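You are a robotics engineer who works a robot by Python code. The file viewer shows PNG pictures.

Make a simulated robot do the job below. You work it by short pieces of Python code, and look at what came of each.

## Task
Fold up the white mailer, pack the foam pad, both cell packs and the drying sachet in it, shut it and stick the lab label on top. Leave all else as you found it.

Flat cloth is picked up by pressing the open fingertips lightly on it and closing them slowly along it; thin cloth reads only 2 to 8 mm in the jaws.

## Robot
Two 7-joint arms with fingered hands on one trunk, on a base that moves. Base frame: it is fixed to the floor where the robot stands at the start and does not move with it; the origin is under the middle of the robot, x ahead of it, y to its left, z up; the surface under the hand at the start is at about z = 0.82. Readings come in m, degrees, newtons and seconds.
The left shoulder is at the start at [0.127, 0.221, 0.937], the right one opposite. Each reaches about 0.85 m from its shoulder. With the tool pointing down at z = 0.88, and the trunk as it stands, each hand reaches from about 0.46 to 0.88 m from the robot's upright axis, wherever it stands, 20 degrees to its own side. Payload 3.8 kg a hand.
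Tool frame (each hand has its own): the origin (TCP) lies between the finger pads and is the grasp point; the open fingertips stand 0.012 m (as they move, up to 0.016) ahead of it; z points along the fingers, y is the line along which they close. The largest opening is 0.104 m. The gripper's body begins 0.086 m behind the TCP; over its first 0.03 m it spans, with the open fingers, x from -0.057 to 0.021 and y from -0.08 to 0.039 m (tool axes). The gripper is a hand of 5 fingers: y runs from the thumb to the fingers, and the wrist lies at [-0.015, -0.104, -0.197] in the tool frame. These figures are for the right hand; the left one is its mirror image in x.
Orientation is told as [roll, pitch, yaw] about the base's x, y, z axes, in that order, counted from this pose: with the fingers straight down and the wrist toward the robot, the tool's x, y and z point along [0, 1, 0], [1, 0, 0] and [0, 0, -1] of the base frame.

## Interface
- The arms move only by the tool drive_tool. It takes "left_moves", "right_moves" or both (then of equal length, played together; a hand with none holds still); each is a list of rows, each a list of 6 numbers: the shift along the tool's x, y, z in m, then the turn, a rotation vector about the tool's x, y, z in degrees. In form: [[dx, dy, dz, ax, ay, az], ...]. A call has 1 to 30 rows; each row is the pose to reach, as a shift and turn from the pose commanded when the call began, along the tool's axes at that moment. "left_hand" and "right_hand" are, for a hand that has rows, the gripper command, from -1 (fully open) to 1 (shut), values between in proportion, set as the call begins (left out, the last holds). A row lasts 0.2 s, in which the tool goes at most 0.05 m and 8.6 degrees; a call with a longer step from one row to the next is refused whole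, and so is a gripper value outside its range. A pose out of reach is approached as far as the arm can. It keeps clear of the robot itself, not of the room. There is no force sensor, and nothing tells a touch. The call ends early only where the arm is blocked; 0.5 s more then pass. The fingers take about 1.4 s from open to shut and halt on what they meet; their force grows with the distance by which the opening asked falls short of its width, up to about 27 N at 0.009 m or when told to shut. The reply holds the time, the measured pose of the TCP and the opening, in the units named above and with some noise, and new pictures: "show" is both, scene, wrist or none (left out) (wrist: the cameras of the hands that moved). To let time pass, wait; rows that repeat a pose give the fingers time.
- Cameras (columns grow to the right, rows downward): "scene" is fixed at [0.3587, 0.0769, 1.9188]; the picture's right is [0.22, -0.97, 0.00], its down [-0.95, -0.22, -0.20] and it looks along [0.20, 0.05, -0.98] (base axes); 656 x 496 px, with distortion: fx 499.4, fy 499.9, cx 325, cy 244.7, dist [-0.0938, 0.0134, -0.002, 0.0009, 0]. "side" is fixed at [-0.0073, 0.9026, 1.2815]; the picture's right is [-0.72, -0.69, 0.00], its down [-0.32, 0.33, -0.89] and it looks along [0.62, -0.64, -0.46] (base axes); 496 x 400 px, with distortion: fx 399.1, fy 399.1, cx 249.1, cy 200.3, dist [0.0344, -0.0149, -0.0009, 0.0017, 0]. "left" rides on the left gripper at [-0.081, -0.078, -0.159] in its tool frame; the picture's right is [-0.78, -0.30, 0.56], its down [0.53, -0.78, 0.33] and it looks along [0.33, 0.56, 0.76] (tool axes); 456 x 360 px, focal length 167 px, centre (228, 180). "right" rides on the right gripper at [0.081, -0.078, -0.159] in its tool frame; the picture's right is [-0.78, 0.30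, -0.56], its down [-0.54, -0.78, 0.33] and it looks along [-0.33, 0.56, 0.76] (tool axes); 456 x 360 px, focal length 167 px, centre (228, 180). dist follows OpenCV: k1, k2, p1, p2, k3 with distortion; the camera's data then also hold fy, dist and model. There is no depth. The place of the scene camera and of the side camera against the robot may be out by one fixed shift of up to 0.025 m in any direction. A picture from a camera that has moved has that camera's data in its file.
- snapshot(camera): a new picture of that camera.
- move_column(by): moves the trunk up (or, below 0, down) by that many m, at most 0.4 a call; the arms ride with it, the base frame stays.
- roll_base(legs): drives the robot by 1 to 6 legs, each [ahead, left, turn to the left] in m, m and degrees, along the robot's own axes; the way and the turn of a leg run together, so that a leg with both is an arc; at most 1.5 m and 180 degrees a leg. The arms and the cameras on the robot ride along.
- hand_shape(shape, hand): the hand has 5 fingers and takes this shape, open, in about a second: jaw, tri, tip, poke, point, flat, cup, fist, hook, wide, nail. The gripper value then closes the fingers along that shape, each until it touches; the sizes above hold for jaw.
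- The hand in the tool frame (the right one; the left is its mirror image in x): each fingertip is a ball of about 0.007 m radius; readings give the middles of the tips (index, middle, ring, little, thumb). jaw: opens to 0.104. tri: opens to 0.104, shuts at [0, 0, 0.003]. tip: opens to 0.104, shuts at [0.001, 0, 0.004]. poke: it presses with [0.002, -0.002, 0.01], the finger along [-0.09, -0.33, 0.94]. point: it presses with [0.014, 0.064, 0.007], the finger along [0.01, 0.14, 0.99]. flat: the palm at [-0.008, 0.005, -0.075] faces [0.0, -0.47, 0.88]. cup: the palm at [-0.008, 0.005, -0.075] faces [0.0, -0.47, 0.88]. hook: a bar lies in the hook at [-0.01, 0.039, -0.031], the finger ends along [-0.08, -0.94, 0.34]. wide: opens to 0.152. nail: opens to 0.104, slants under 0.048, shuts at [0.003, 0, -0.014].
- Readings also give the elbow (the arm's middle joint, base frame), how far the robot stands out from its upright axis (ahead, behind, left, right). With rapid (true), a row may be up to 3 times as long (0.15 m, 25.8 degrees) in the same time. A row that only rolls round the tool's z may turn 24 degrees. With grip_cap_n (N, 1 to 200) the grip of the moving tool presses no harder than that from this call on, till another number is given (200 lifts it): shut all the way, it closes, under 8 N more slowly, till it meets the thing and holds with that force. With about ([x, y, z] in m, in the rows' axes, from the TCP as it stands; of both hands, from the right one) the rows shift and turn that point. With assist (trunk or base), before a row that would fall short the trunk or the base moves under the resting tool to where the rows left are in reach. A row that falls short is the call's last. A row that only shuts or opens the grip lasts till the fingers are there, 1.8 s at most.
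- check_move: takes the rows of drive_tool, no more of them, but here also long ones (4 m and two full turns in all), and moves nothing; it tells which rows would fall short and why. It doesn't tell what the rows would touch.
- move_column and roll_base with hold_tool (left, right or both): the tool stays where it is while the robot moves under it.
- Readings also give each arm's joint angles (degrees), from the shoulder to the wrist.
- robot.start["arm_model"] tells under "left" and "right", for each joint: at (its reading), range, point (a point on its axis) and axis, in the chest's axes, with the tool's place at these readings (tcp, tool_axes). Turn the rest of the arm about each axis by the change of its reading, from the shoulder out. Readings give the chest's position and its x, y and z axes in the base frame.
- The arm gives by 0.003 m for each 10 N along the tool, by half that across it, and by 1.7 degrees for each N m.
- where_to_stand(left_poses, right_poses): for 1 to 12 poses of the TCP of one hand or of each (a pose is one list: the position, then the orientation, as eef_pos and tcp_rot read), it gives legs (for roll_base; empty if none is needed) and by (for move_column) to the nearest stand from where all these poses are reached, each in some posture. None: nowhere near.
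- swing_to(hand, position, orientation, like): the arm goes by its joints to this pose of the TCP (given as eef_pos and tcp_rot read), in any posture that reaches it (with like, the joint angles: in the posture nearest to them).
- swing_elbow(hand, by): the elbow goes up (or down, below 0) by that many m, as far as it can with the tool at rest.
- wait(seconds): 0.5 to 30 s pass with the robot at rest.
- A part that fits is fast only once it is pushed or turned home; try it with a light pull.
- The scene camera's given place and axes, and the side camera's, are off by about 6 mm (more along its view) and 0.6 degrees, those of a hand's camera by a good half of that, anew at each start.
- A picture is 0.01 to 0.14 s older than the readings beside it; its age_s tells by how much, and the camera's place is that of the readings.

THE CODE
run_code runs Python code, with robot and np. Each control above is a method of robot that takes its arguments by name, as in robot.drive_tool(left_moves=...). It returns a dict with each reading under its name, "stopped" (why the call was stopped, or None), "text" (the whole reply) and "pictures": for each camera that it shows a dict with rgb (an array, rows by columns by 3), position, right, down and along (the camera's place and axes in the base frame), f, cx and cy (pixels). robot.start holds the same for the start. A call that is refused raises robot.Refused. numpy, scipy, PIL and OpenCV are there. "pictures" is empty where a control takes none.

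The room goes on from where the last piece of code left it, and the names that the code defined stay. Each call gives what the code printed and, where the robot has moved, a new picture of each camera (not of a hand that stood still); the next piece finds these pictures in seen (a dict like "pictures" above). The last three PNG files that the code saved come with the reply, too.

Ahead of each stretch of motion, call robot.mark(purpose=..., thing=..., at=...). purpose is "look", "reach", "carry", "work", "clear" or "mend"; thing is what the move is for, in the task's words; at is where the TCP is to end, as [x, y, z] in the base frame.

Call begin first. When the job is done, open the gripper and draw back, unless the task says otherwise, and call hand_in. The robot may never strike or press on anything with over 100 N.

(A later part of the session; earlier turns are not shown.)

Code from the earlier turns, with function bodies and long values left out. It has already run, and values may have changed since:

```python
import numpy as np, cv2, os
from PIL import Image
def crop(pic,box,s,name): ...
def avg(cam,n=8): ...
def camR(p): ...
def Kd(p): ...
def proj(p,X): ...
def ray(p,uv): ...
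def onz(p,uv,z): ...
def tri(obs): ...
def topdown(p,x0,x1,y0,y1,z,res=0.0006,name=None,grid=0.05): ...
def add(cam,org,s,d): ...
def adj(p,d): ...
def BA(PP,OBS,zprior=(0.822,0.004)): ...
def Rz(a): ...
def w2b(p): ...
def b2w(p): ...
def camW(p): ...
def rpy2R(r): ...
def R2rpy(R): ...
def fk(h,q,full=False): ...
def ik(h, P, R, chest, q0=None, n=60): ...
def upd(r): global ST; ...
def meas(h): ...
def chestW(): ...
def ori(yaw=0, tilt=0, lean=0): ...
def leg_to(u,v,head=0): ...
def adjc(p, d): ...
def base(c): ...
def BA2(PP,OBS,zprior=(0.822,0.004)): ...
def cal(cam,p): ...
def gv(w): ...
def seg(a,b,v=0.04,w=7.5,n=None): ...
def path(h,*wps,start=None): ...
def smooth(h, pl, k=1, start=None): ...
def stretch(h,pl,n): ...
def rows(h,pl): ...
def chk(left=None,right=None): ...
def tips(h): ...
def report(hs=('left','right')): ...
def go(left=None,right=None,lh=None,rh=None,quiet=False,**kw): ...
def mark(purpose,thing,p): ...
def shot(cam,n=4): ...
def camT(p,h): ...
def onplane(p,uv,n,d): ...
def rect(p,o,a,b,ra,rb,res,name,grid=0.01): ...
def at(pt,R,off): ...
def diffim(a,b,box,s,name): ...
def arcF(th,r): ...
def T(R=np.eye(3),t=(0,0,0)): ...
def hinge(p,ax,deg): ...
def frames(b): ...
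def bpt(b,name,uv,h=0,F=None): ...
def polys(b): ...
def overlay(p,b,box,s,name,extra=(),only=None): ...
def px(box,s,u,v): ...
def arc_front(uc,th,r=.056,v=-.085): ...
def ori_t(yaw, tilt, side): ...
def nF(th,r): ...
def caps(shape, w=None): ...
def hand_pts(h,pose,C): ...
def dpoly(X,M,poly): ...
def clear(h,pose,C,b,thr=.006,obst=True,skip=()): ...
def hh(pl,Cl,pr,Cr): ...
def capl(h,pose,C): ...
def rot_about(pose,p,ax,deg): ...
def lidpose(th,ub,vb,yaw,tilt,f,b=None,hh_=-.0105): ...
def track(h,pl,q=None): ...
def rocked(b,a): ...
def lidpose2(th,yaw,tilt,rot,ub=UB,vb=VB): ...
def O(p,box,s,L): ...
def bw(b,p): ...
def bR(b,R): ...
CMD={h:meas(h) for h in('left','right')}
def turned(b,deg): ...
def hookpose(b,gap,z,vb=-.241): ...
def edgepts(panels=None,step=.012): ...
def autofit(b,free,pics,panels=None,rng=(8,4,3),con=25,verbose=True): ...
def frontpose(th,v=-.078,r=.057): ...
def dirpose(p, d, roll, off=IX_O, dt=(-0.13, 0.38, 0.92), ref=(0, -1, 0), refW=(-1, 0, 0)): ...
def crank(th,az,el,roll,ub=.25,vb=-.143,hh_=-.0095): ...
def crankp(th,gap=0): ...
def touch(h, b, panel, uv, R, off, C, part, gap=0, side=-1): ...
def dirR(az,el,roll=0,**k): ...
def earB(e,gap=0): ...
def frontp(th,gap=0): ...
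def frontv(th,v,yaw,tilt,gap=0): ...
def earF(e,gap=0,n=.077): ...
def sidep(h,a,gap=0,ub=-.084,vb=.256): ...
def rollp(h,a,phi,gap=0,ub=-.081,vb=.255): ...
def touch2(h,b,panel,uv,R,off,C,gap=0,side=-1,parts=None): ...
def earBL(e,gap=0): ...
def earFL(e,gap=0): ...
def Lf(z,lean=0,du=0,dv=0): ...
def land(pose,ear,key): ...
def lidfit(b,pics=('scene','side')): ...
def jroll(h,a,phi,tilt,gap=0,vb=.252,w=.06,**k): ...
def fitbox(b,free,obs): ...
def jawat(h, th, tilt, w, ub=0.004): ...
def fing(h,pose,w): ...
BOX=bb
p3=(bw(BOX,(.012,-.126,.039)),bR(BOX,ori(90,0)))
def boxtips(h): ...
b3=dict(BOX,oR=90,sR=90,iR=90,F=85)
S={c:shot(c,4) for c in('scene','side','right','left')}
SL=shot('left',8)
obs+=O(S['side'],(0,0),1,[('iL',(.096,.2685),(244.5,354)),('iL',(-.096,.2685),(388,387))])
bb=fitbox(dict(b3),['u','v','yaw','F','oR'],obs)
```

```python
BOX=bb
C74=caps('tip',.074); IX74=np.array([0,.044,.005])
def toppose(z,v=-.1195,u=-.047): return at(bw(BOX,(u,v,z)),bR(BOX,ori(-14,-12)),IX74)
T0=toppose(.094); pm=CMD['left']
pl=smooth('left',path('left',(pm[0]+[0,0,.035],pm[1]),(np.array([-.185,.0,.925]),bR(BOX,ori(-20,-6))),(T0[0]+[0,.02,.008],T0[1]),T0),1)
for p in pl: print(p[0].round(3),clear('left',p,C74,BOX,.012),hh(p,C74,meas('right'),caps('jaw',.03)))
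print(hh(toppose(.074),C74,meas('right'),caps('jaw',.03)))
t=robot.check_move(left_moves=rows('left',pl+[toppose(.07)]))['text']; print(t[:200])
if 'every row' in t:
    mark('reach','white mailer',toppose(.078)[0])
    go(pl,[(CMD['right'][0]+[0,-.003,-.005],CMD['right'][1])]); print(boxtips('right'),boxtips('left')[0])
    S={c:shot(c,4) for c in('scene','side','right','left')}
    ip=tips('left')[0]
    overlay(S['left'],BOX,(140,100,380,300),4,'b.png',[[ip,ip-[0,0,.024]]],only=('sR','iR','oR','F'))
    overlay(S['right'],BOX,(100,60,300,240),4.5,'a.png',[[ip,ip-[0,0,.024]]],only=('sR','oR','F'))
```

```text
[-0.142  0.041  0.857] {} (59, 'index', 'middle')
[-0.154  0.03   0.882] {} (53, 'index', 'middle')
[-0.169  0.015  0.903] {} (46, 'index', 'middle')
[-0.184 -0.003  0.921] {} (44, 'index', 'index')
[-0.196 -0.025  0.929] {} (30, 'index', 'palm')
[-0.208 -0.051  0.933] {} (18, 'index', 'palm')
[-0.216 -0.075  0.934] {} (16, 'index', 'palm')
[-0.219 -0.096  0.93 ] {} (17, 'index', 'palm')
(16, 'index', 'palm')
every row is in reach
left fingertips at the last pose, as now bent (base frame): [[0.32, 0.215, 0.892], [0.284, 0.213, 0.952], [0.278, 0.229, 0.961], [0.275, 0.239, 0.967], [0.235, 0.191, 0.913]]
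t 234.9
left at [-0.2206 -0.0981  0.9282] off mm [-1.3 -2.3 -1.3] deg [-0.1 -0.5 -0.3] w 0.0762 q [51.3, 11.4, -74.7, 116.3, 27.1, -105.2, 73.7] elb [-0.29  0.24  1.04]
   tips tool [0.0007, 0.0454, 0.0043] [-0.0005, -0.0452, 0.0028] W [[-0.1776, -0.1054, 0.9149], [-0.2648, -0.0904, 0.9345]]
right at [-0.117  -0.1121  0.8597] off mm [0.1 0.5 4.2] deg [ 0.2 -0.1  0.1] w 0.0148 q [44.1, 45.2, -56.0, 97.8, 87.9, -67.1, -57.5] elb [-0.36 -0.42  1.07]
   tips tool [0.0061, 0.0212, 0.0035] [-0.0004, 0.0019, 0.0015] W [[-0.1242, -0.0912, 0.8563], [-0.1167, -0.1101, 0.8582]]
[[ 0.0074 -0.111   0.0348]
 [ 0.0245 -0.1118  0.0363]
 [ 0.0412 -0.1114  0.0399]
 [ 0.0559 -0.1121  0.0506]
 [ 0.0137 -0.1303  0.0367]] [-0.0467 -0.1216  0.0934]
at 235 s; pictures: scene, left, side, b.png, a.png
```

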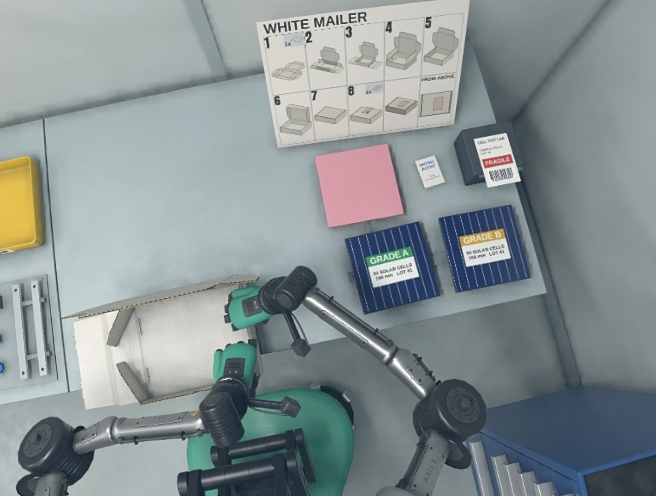

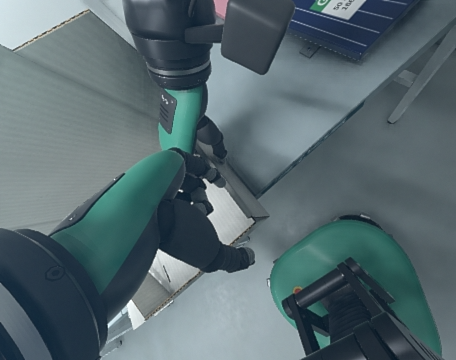

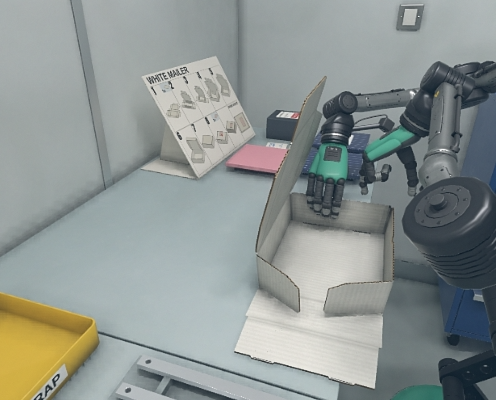

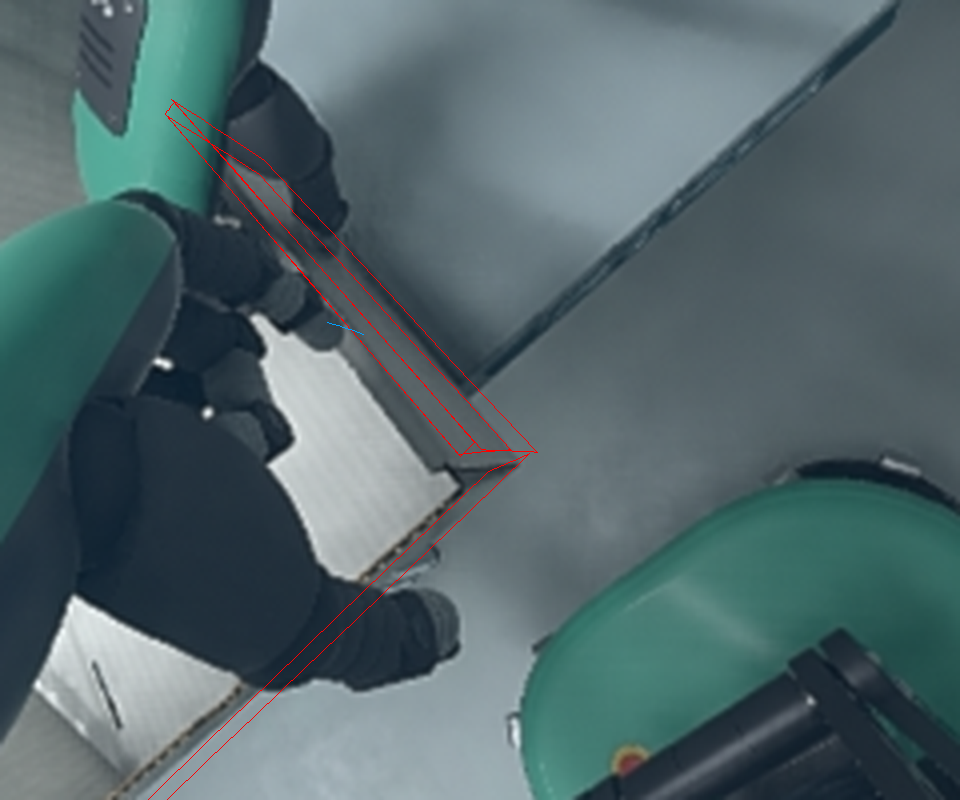

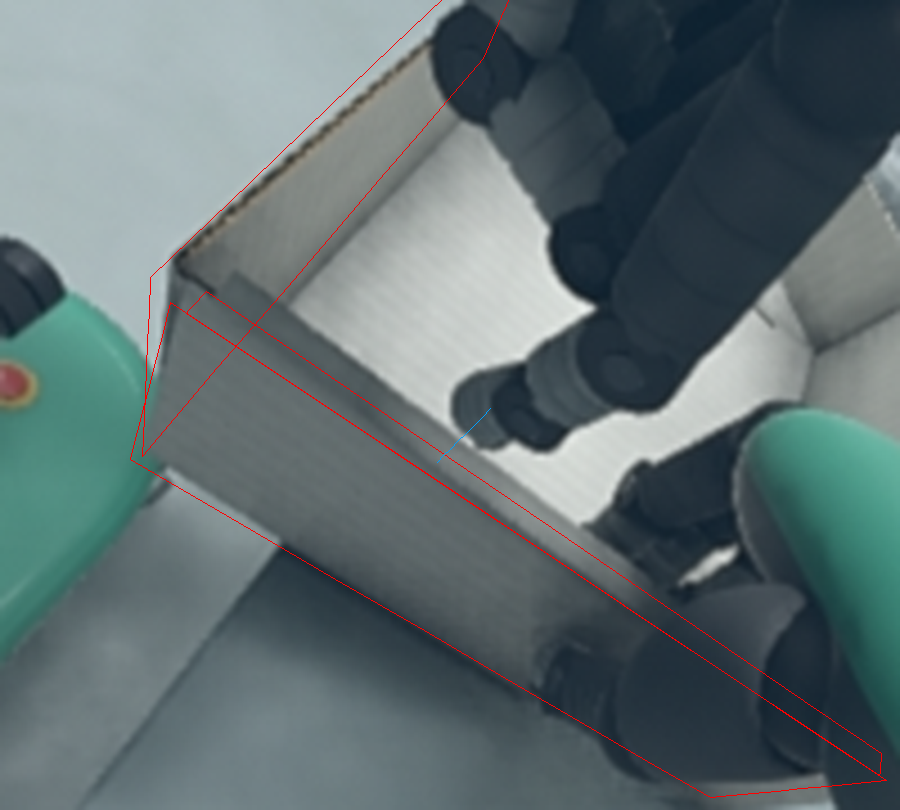

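```python
obs=O(S['left'],(140,100),4,[('sR',(-.1,-.2030),(433,470)),('oR',(-.103,-.125),(524,462))])
obs+=O(S['right'],(100,60),4.5,[('sR',(-.1,-.2030),(237,272)),('F',(-.17,-.1225),(178,258)),('base',(.1005,.1215),(815,352))])
obs+=O(S['side'],(0,0),1,[('iL',(.096,.2685),(234.5,349.5)),('iL',(-.096,.2685),(375,387.5))])
obs+=O(S['scene'],(0,0),1,[('iL',(-.096,.2685),(85.5,409)),('iL',(.096,.2685),(73.5,321))])
bb=fitbox(BOX,['u','v','yaw','F','oR','roll'],obs)
X,e=tri([(S['left'],px((140,100),4,433,470)),(S['right'],px((100,60),4.5,237,272))]); print(X,e,bpt(bb,'sR',(-.1,-.203)))
print('inner top edge at finger',bpt(bb,'sR',(-.05,-.2015)),'finger',tips('left')[0])
overlay(S['left'],bb,(140,100,380,300),4,'b.png',[[ip,ip-[0,0,.024]]],only=('sR','oR','F'))
overlay(S['right'],bb,(100,60,300,240),4.5,'a.png',[[ip,ip-[0,0,.024]]],only=('sR','oR','F'))
```

```text
{'u': -0.1328, 'v': 0.0227, 'yaw': 1.3749, 'F': 83.3844, 'oR': 90.1303, 'roll': 0.5592} res [ 1.2  0.8 -0.5  0.2  0.5  0.1 -0.6  0.9 -0.9  1.5 -0.4  0.8 -0.9  0.1
 -0.1  0.5 -0.6  1.1]
[-0.22932494 -0.09792416  0.89220849] [0.0009, 0.0009] [-0.22996461 -0.09717772  0.89033794]
inner top edge at finger [-0.17994302 -0.09747757  0.89032671] finger [-0.17756046 -0.10537279  0.91493502]
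at 235 s; pictures: b.png, a.png
```

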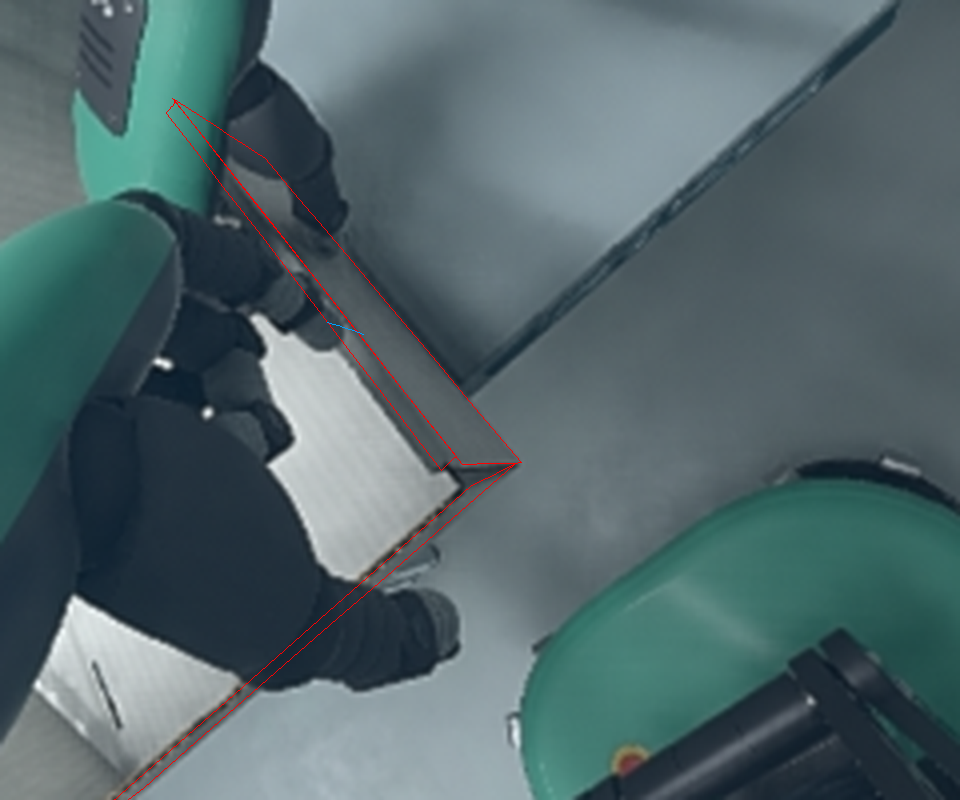

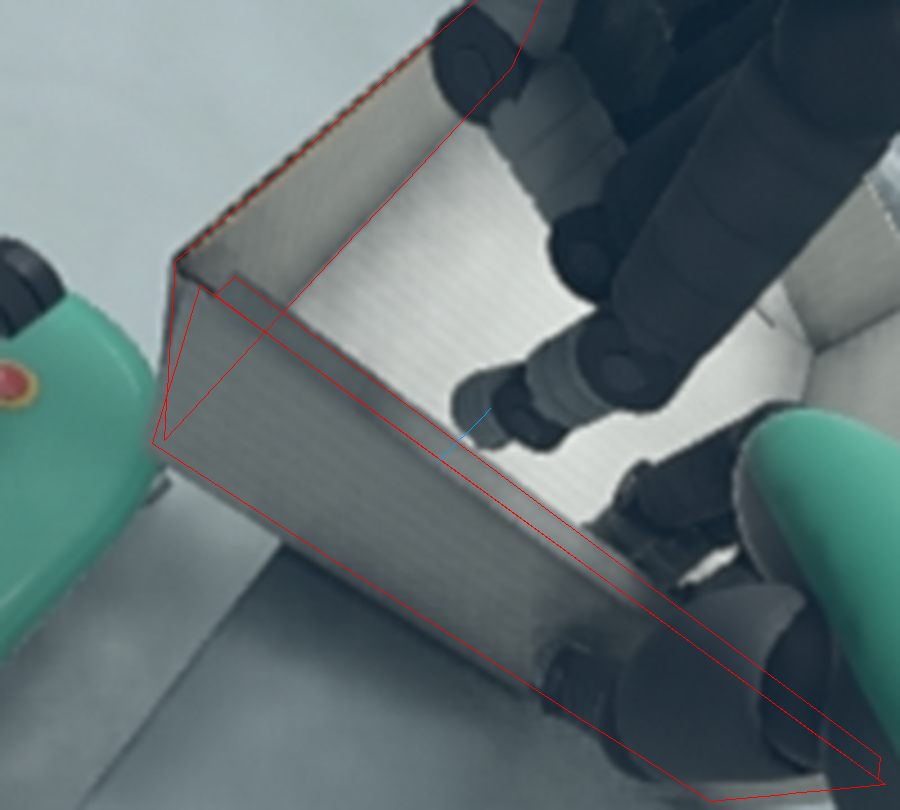

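```python
BOX=dict(bb,roll=0)
c=CMD['left']; d0=np.array([-.001,.0068,0])
pl=[(c[0]+d0+[0,0,z],c[1]) for z in(-.008,-.015,-.020,-.0245,-.0245)]
mark('work','white mailer',pl[-1][0])
go(pl,[(CMD['right'][0]+[0,0,.002],CMD['right'][1])],grip_cap_n=12); print(boxtips('right'),boxtips('left')[0])
S={c:shot(c,4) for c in('scene','side','right','left')}
crop(S['right'],(100,60,300,240),4.5,'a.png'); crop(S['side'],(280,180,400,250),8,'b.png')
```

```text
t 236.5
left at [-0.2191 -0.0909  0.9123] off mm [ 1.2 -1.8  7.3] deg [-0.8 -2.  -0.3] w 0.0743 q [50.5, 14.1, -76.9, 117.4, 24.7, -101.9, 74.7] elb [-0.29  0.26  1.04]
   tips tool [0.001, 0.0426, 0.004] [-0.0005, -0.0452, 0.0028] W [[-0.1784, -0.0975, 0.901], [-0.2634, -0.0831, 0.9173]]
right at [-0.1176 -0.1138  0.8587] off mm [-0.5 -1.2  1.2] deg [0. 0. 0.] w 0.0142 q [44.0, 45.3, -56.0, 97.9, 87.8, -67.0, -57.3] elb [-0.36 -0.42  1.07]
   tips tool [0.0063, 0.0207, 0.0044] [0.0001, 0.0003, 0.0013] W [[-0.125, -0.0934, 0.8543], [-0.1177, -0.1135, 0.8574]]
[[ 0.0051 -0.1163  0.0328]
 [ 0.0224 -0.116   0.0352]
 [ 0.0389 -0.1153  0.0383]
 [ 0.0537 -0.1149  0.0495]
 [ 0.0119 -0.1365  0.0359]] [-0.0484 -0.1191  0.0795]
at 236 s; pictures: scene, left, side, a.png, b.png
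```

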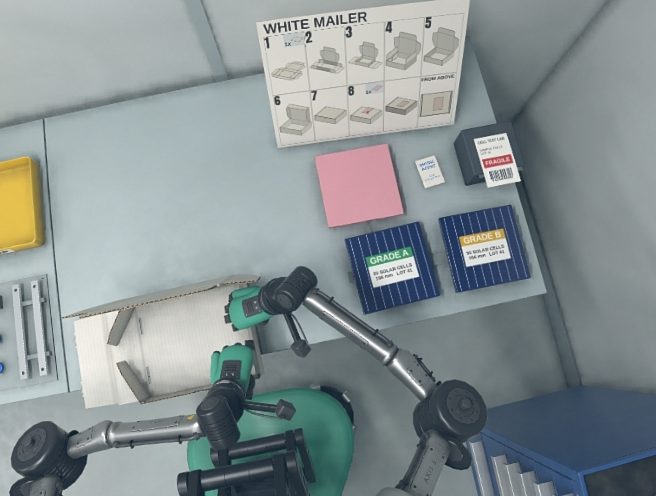

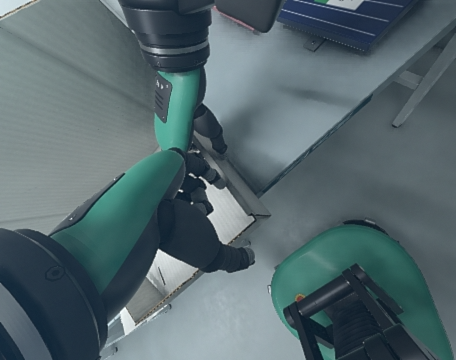

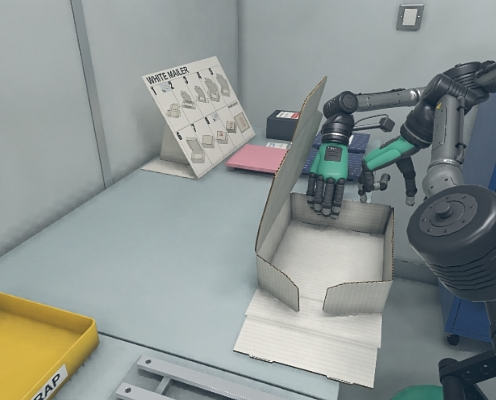

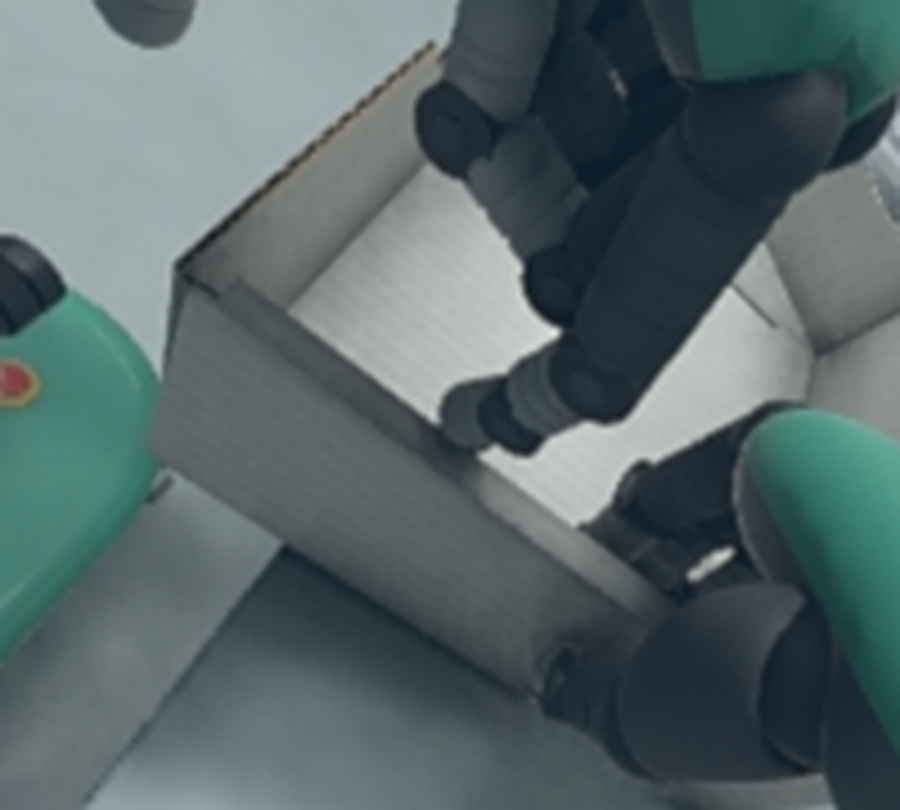

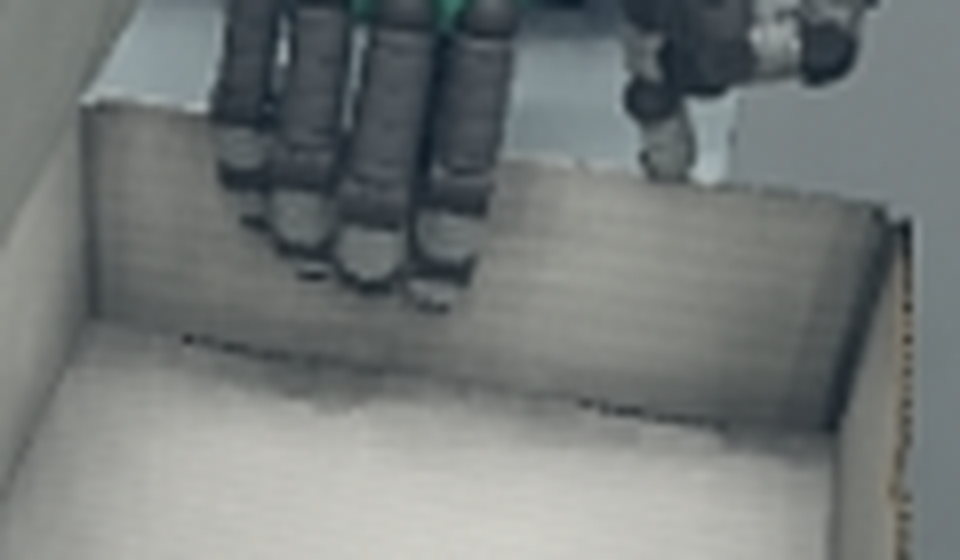

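```python
mark('clear','white mailer',CMD['left'][0]+[0,0,.025])
c=CMD['left']; pl=[(c[0]+[0,0,z],c[1]) for z in(0,0,.008,.025)]
c=CMD['right']; pr=[(c[0]+[0,v,.001],c[1]) for v in(.004,.009,.009,.009)]
go(pl,pr,rh=gv(.04),grip_cap_n=200); print(boxtips('right'))
S={c:shot(c,4) for c in('scene','side','right','left')}
crop(S['right'],(100,60,300,240),4.5,'a.png'); crop(S['side'],(280,180,400,250),8,'b.png')
```

```text
t 237.8
left at [-0.2198 -0.091   0.9303] off mm [ 0.5 -1.9  0.3] deg [ 0.  -0.3 -0.3] w 0.0759 q [51.4, 12.8, -74.5, 117.6, 27.8, -105.2, 73.8] elb [-0.29  0.25  1.05]
   tips tool [-0.0011, 0.0457, 0.0045] [-0.0005, -0.0452, 0.0028] W [[-0.1769, -0.1, 0.9166], [-0.264, -0.0833, 0.9367]]
right at [-0.1177 -0.1033  0.8594] off mm [-0.6  0.3  0.9] deg [0. 0. 0.] w 0.046 q [44.4, 44.1, -56.5, 97.7, 86.9, -67.0, -56.2] elb [-0.35 -0.41  1.08]
   tips tool [0.0058, 0.0313, 0.0045] [-0.0008, -0.0288, 0.0031] W [[-0.1251, -0.0723, 0.8549], [-0.1153, -0.132, 0.8563]]
[[ 0.0054 -0.0952  0.0334]
 [ 0.0221 -0.0932  0.034 ]
 [ 0.0382 -0.094   0.0378]
 [ 0.0541 -0.0953  0.0499]
 [ 0.0138 -0.1551  0.0348]]
at 238 s; pictures: scene, right, left, side, a.png, b.png
```

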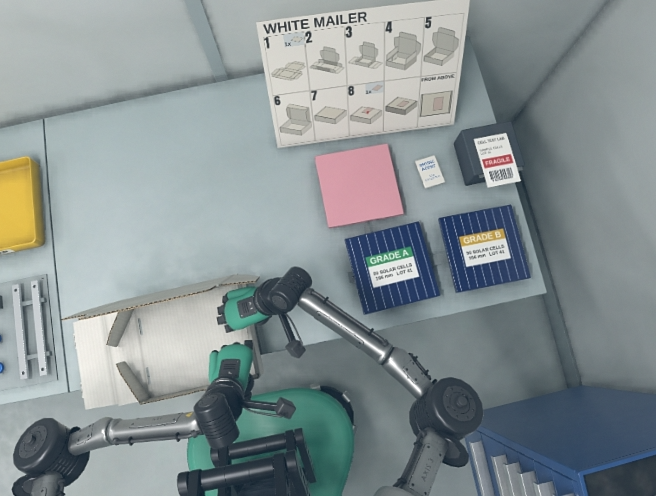

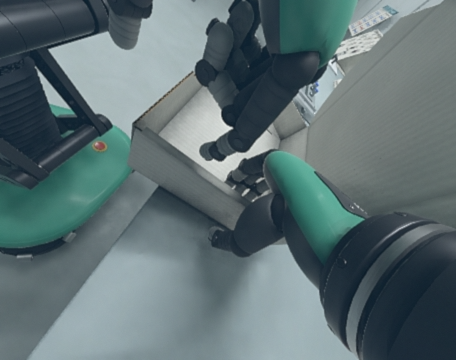

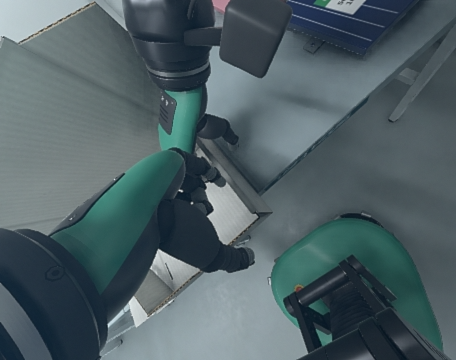

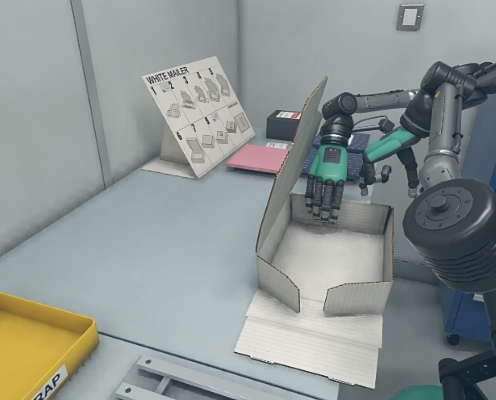

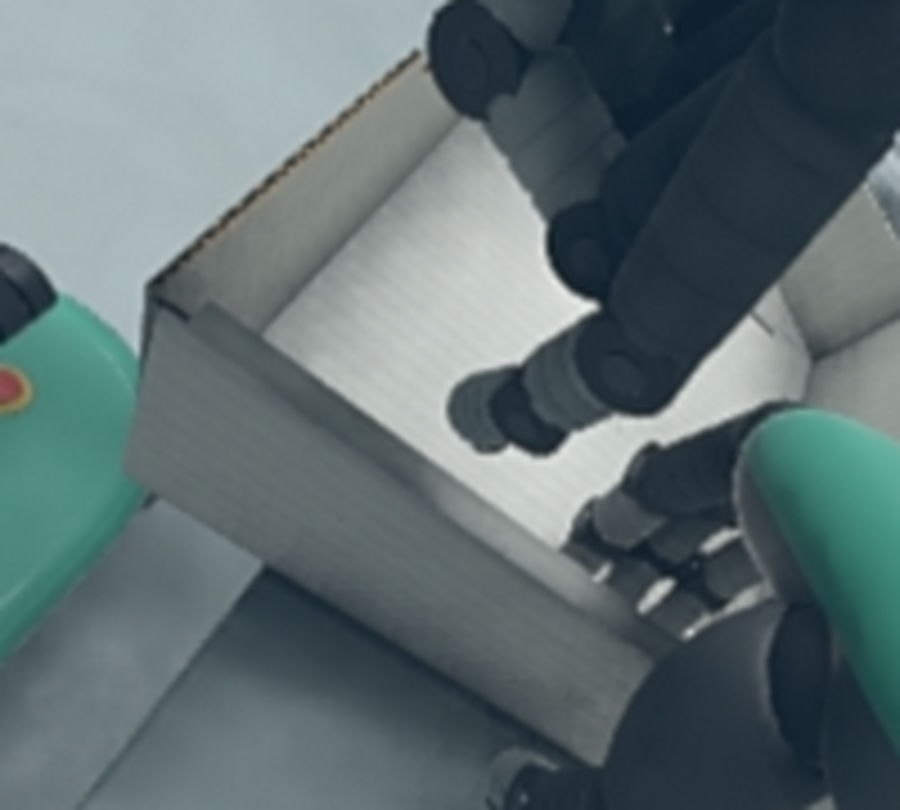

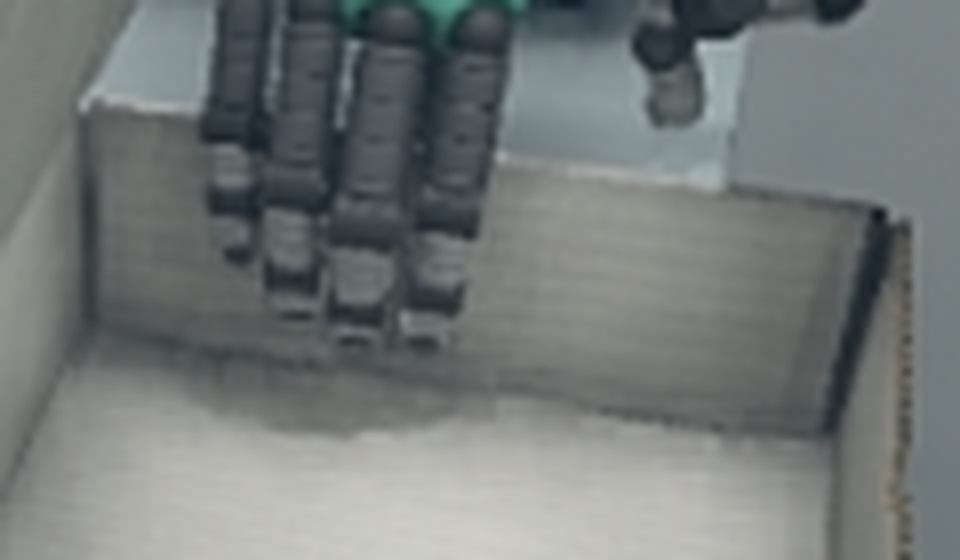

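```python
import inspect
pS=shot('scene'); pD=shot('side'); pL=shot('left'); pR=shot('right')
print(proj(pS,bw(BOX,[0,0,0])),proj(pD,bw(BOX,[0,0,0])))
crop(pS,(0,0,656,496),2,'a.png'); crop(pD,(0,0,496,400),2.5,'b.png')
im=Image.new('RGB',(912,360)); im.paste(Image.fromarray(pL['rgb']),(0,0)); im.paste(Image.fromarray(pR['rgb']),(456,0)); im.resize((1824,720),Image.LANCZOS).save('c.png')
report()
```

```text
[[197.34999368 338.45206581]] [[327.17862966 258.52403472]]
left at [-0.2198 -0.091   0.9303] off mm [ 0.5 -1.9  0.3] deg [ 0.  -0.3 -0.3] w 0.0759 q [51.4, 12.8, -74.5, 117.6, 27.8, -105.2, 73.8] elb [-0.29  0.25  1.05]
   tips tool [-0.0011, 0.0457, 0.0045] [-0.0005, -0.0452, 0.0028] W [[-0.1769, -0.1, 0.9166], [-0.264, -0.0833, 0.9367]]
right at [-0.1177 -0.1033  0.8594] off mm [-0.6  0.3  0.9] deg [0. 0. 0.] w 0.046 q [44.4, 44.1, -56.5, 97.7, 86.9, -67.0, -56.2] elb [-0.35 -0.41  1.08]
   tips tool [0.0058, 0.0313, 0.0045] [-0.0008, -0.0288, 0.0031] W [[-0.1251, -0.0723, 0.8549], [-0.1153, -0.132, 0.8563]]
at 238 s; pictures: a.png, b.png, c.png
```

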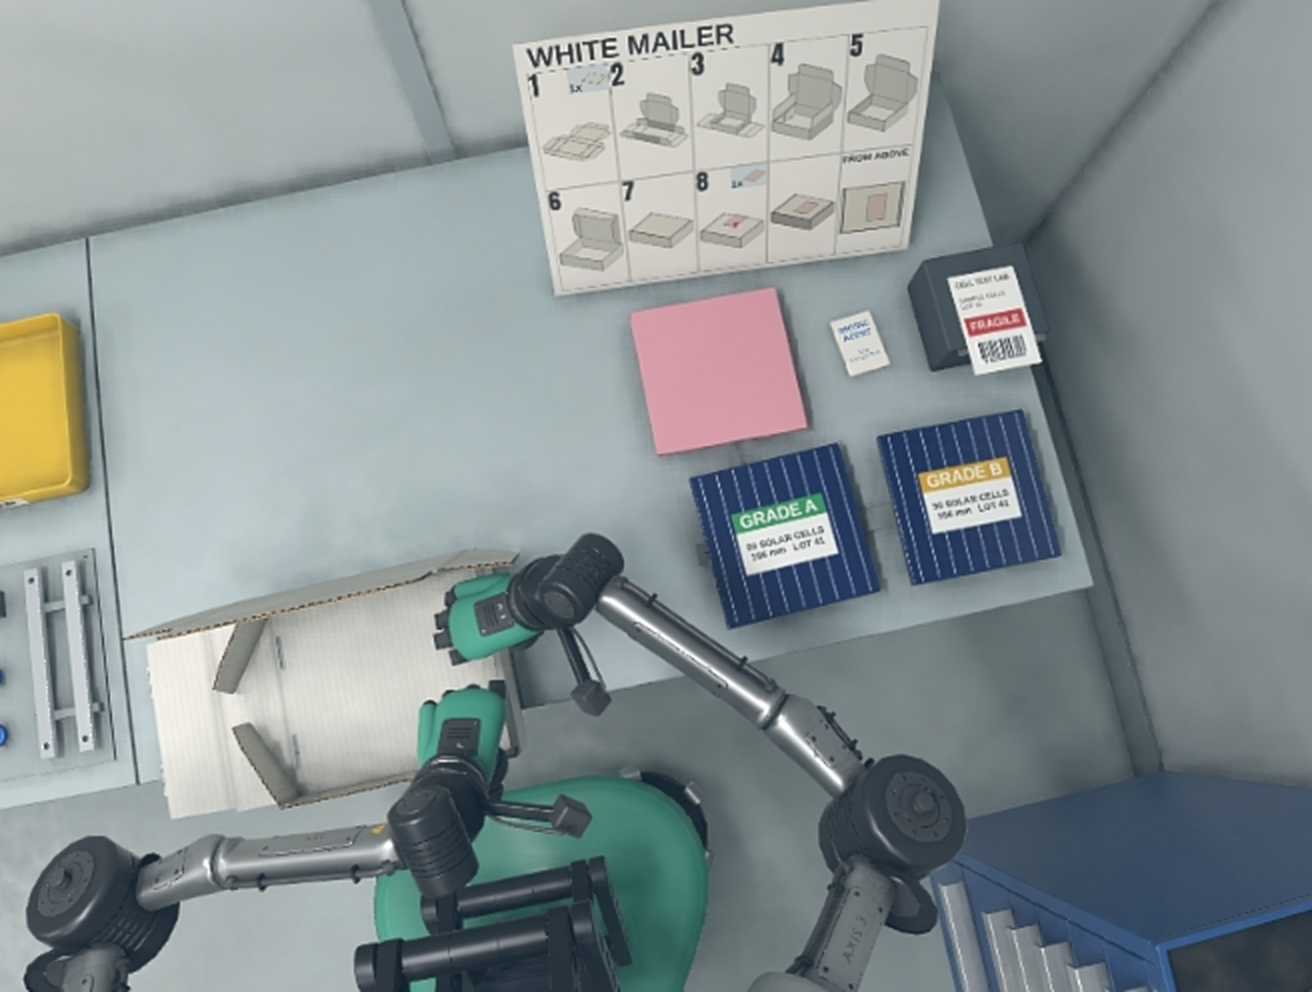

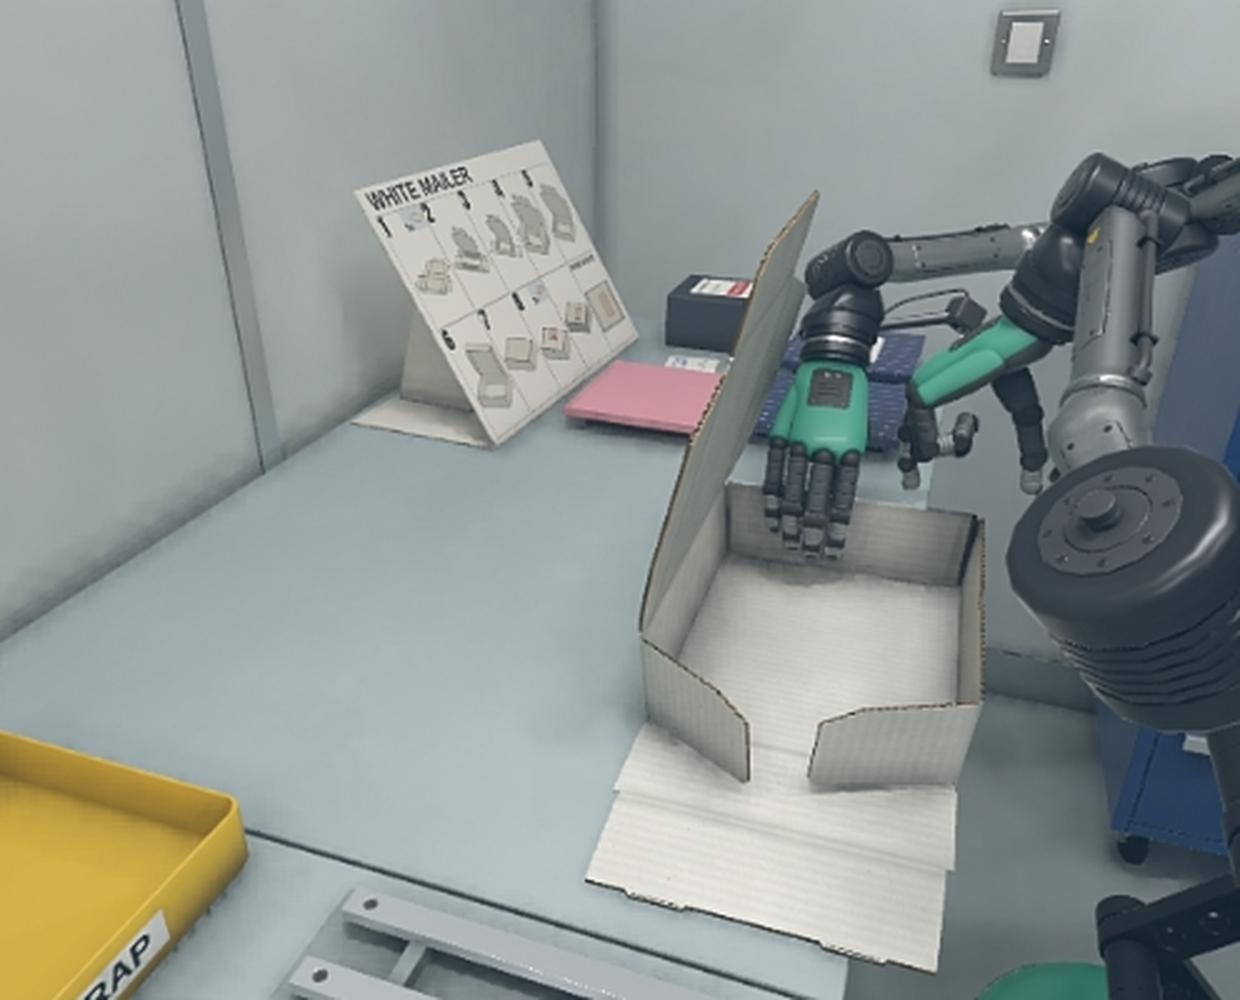

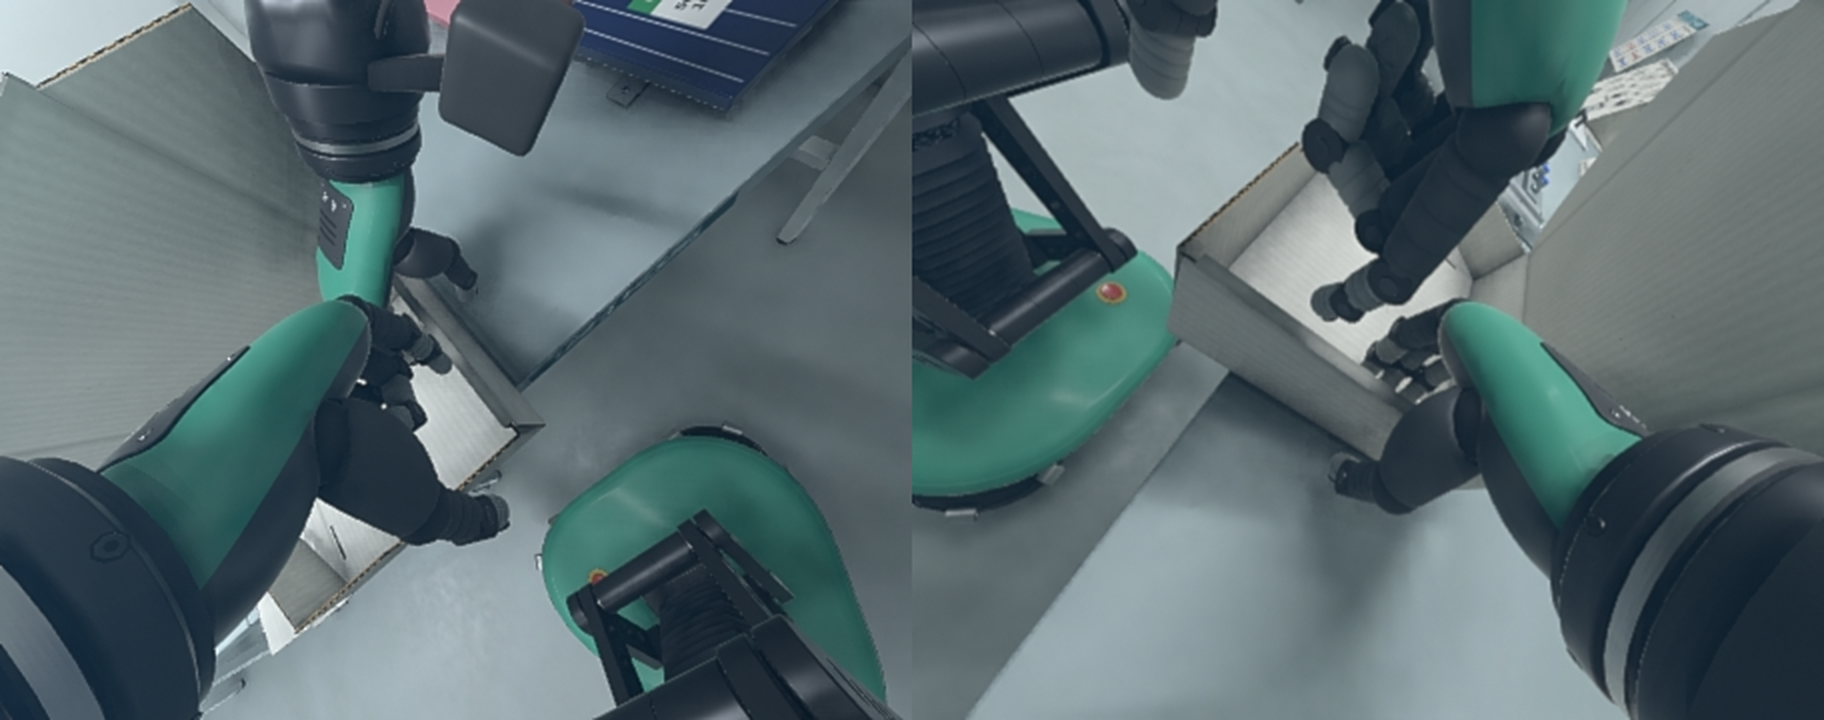

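```python
overlay(pS,BOX,(50,250,290,430),6,'a.png'); overlay(pD,BOX,(220,60,420,400),4,'b.png'); crop(pS,(50,250,290,430),6,'c.png')
```

```text
at 238 s; pictures: a.png, b.png, c.png
```

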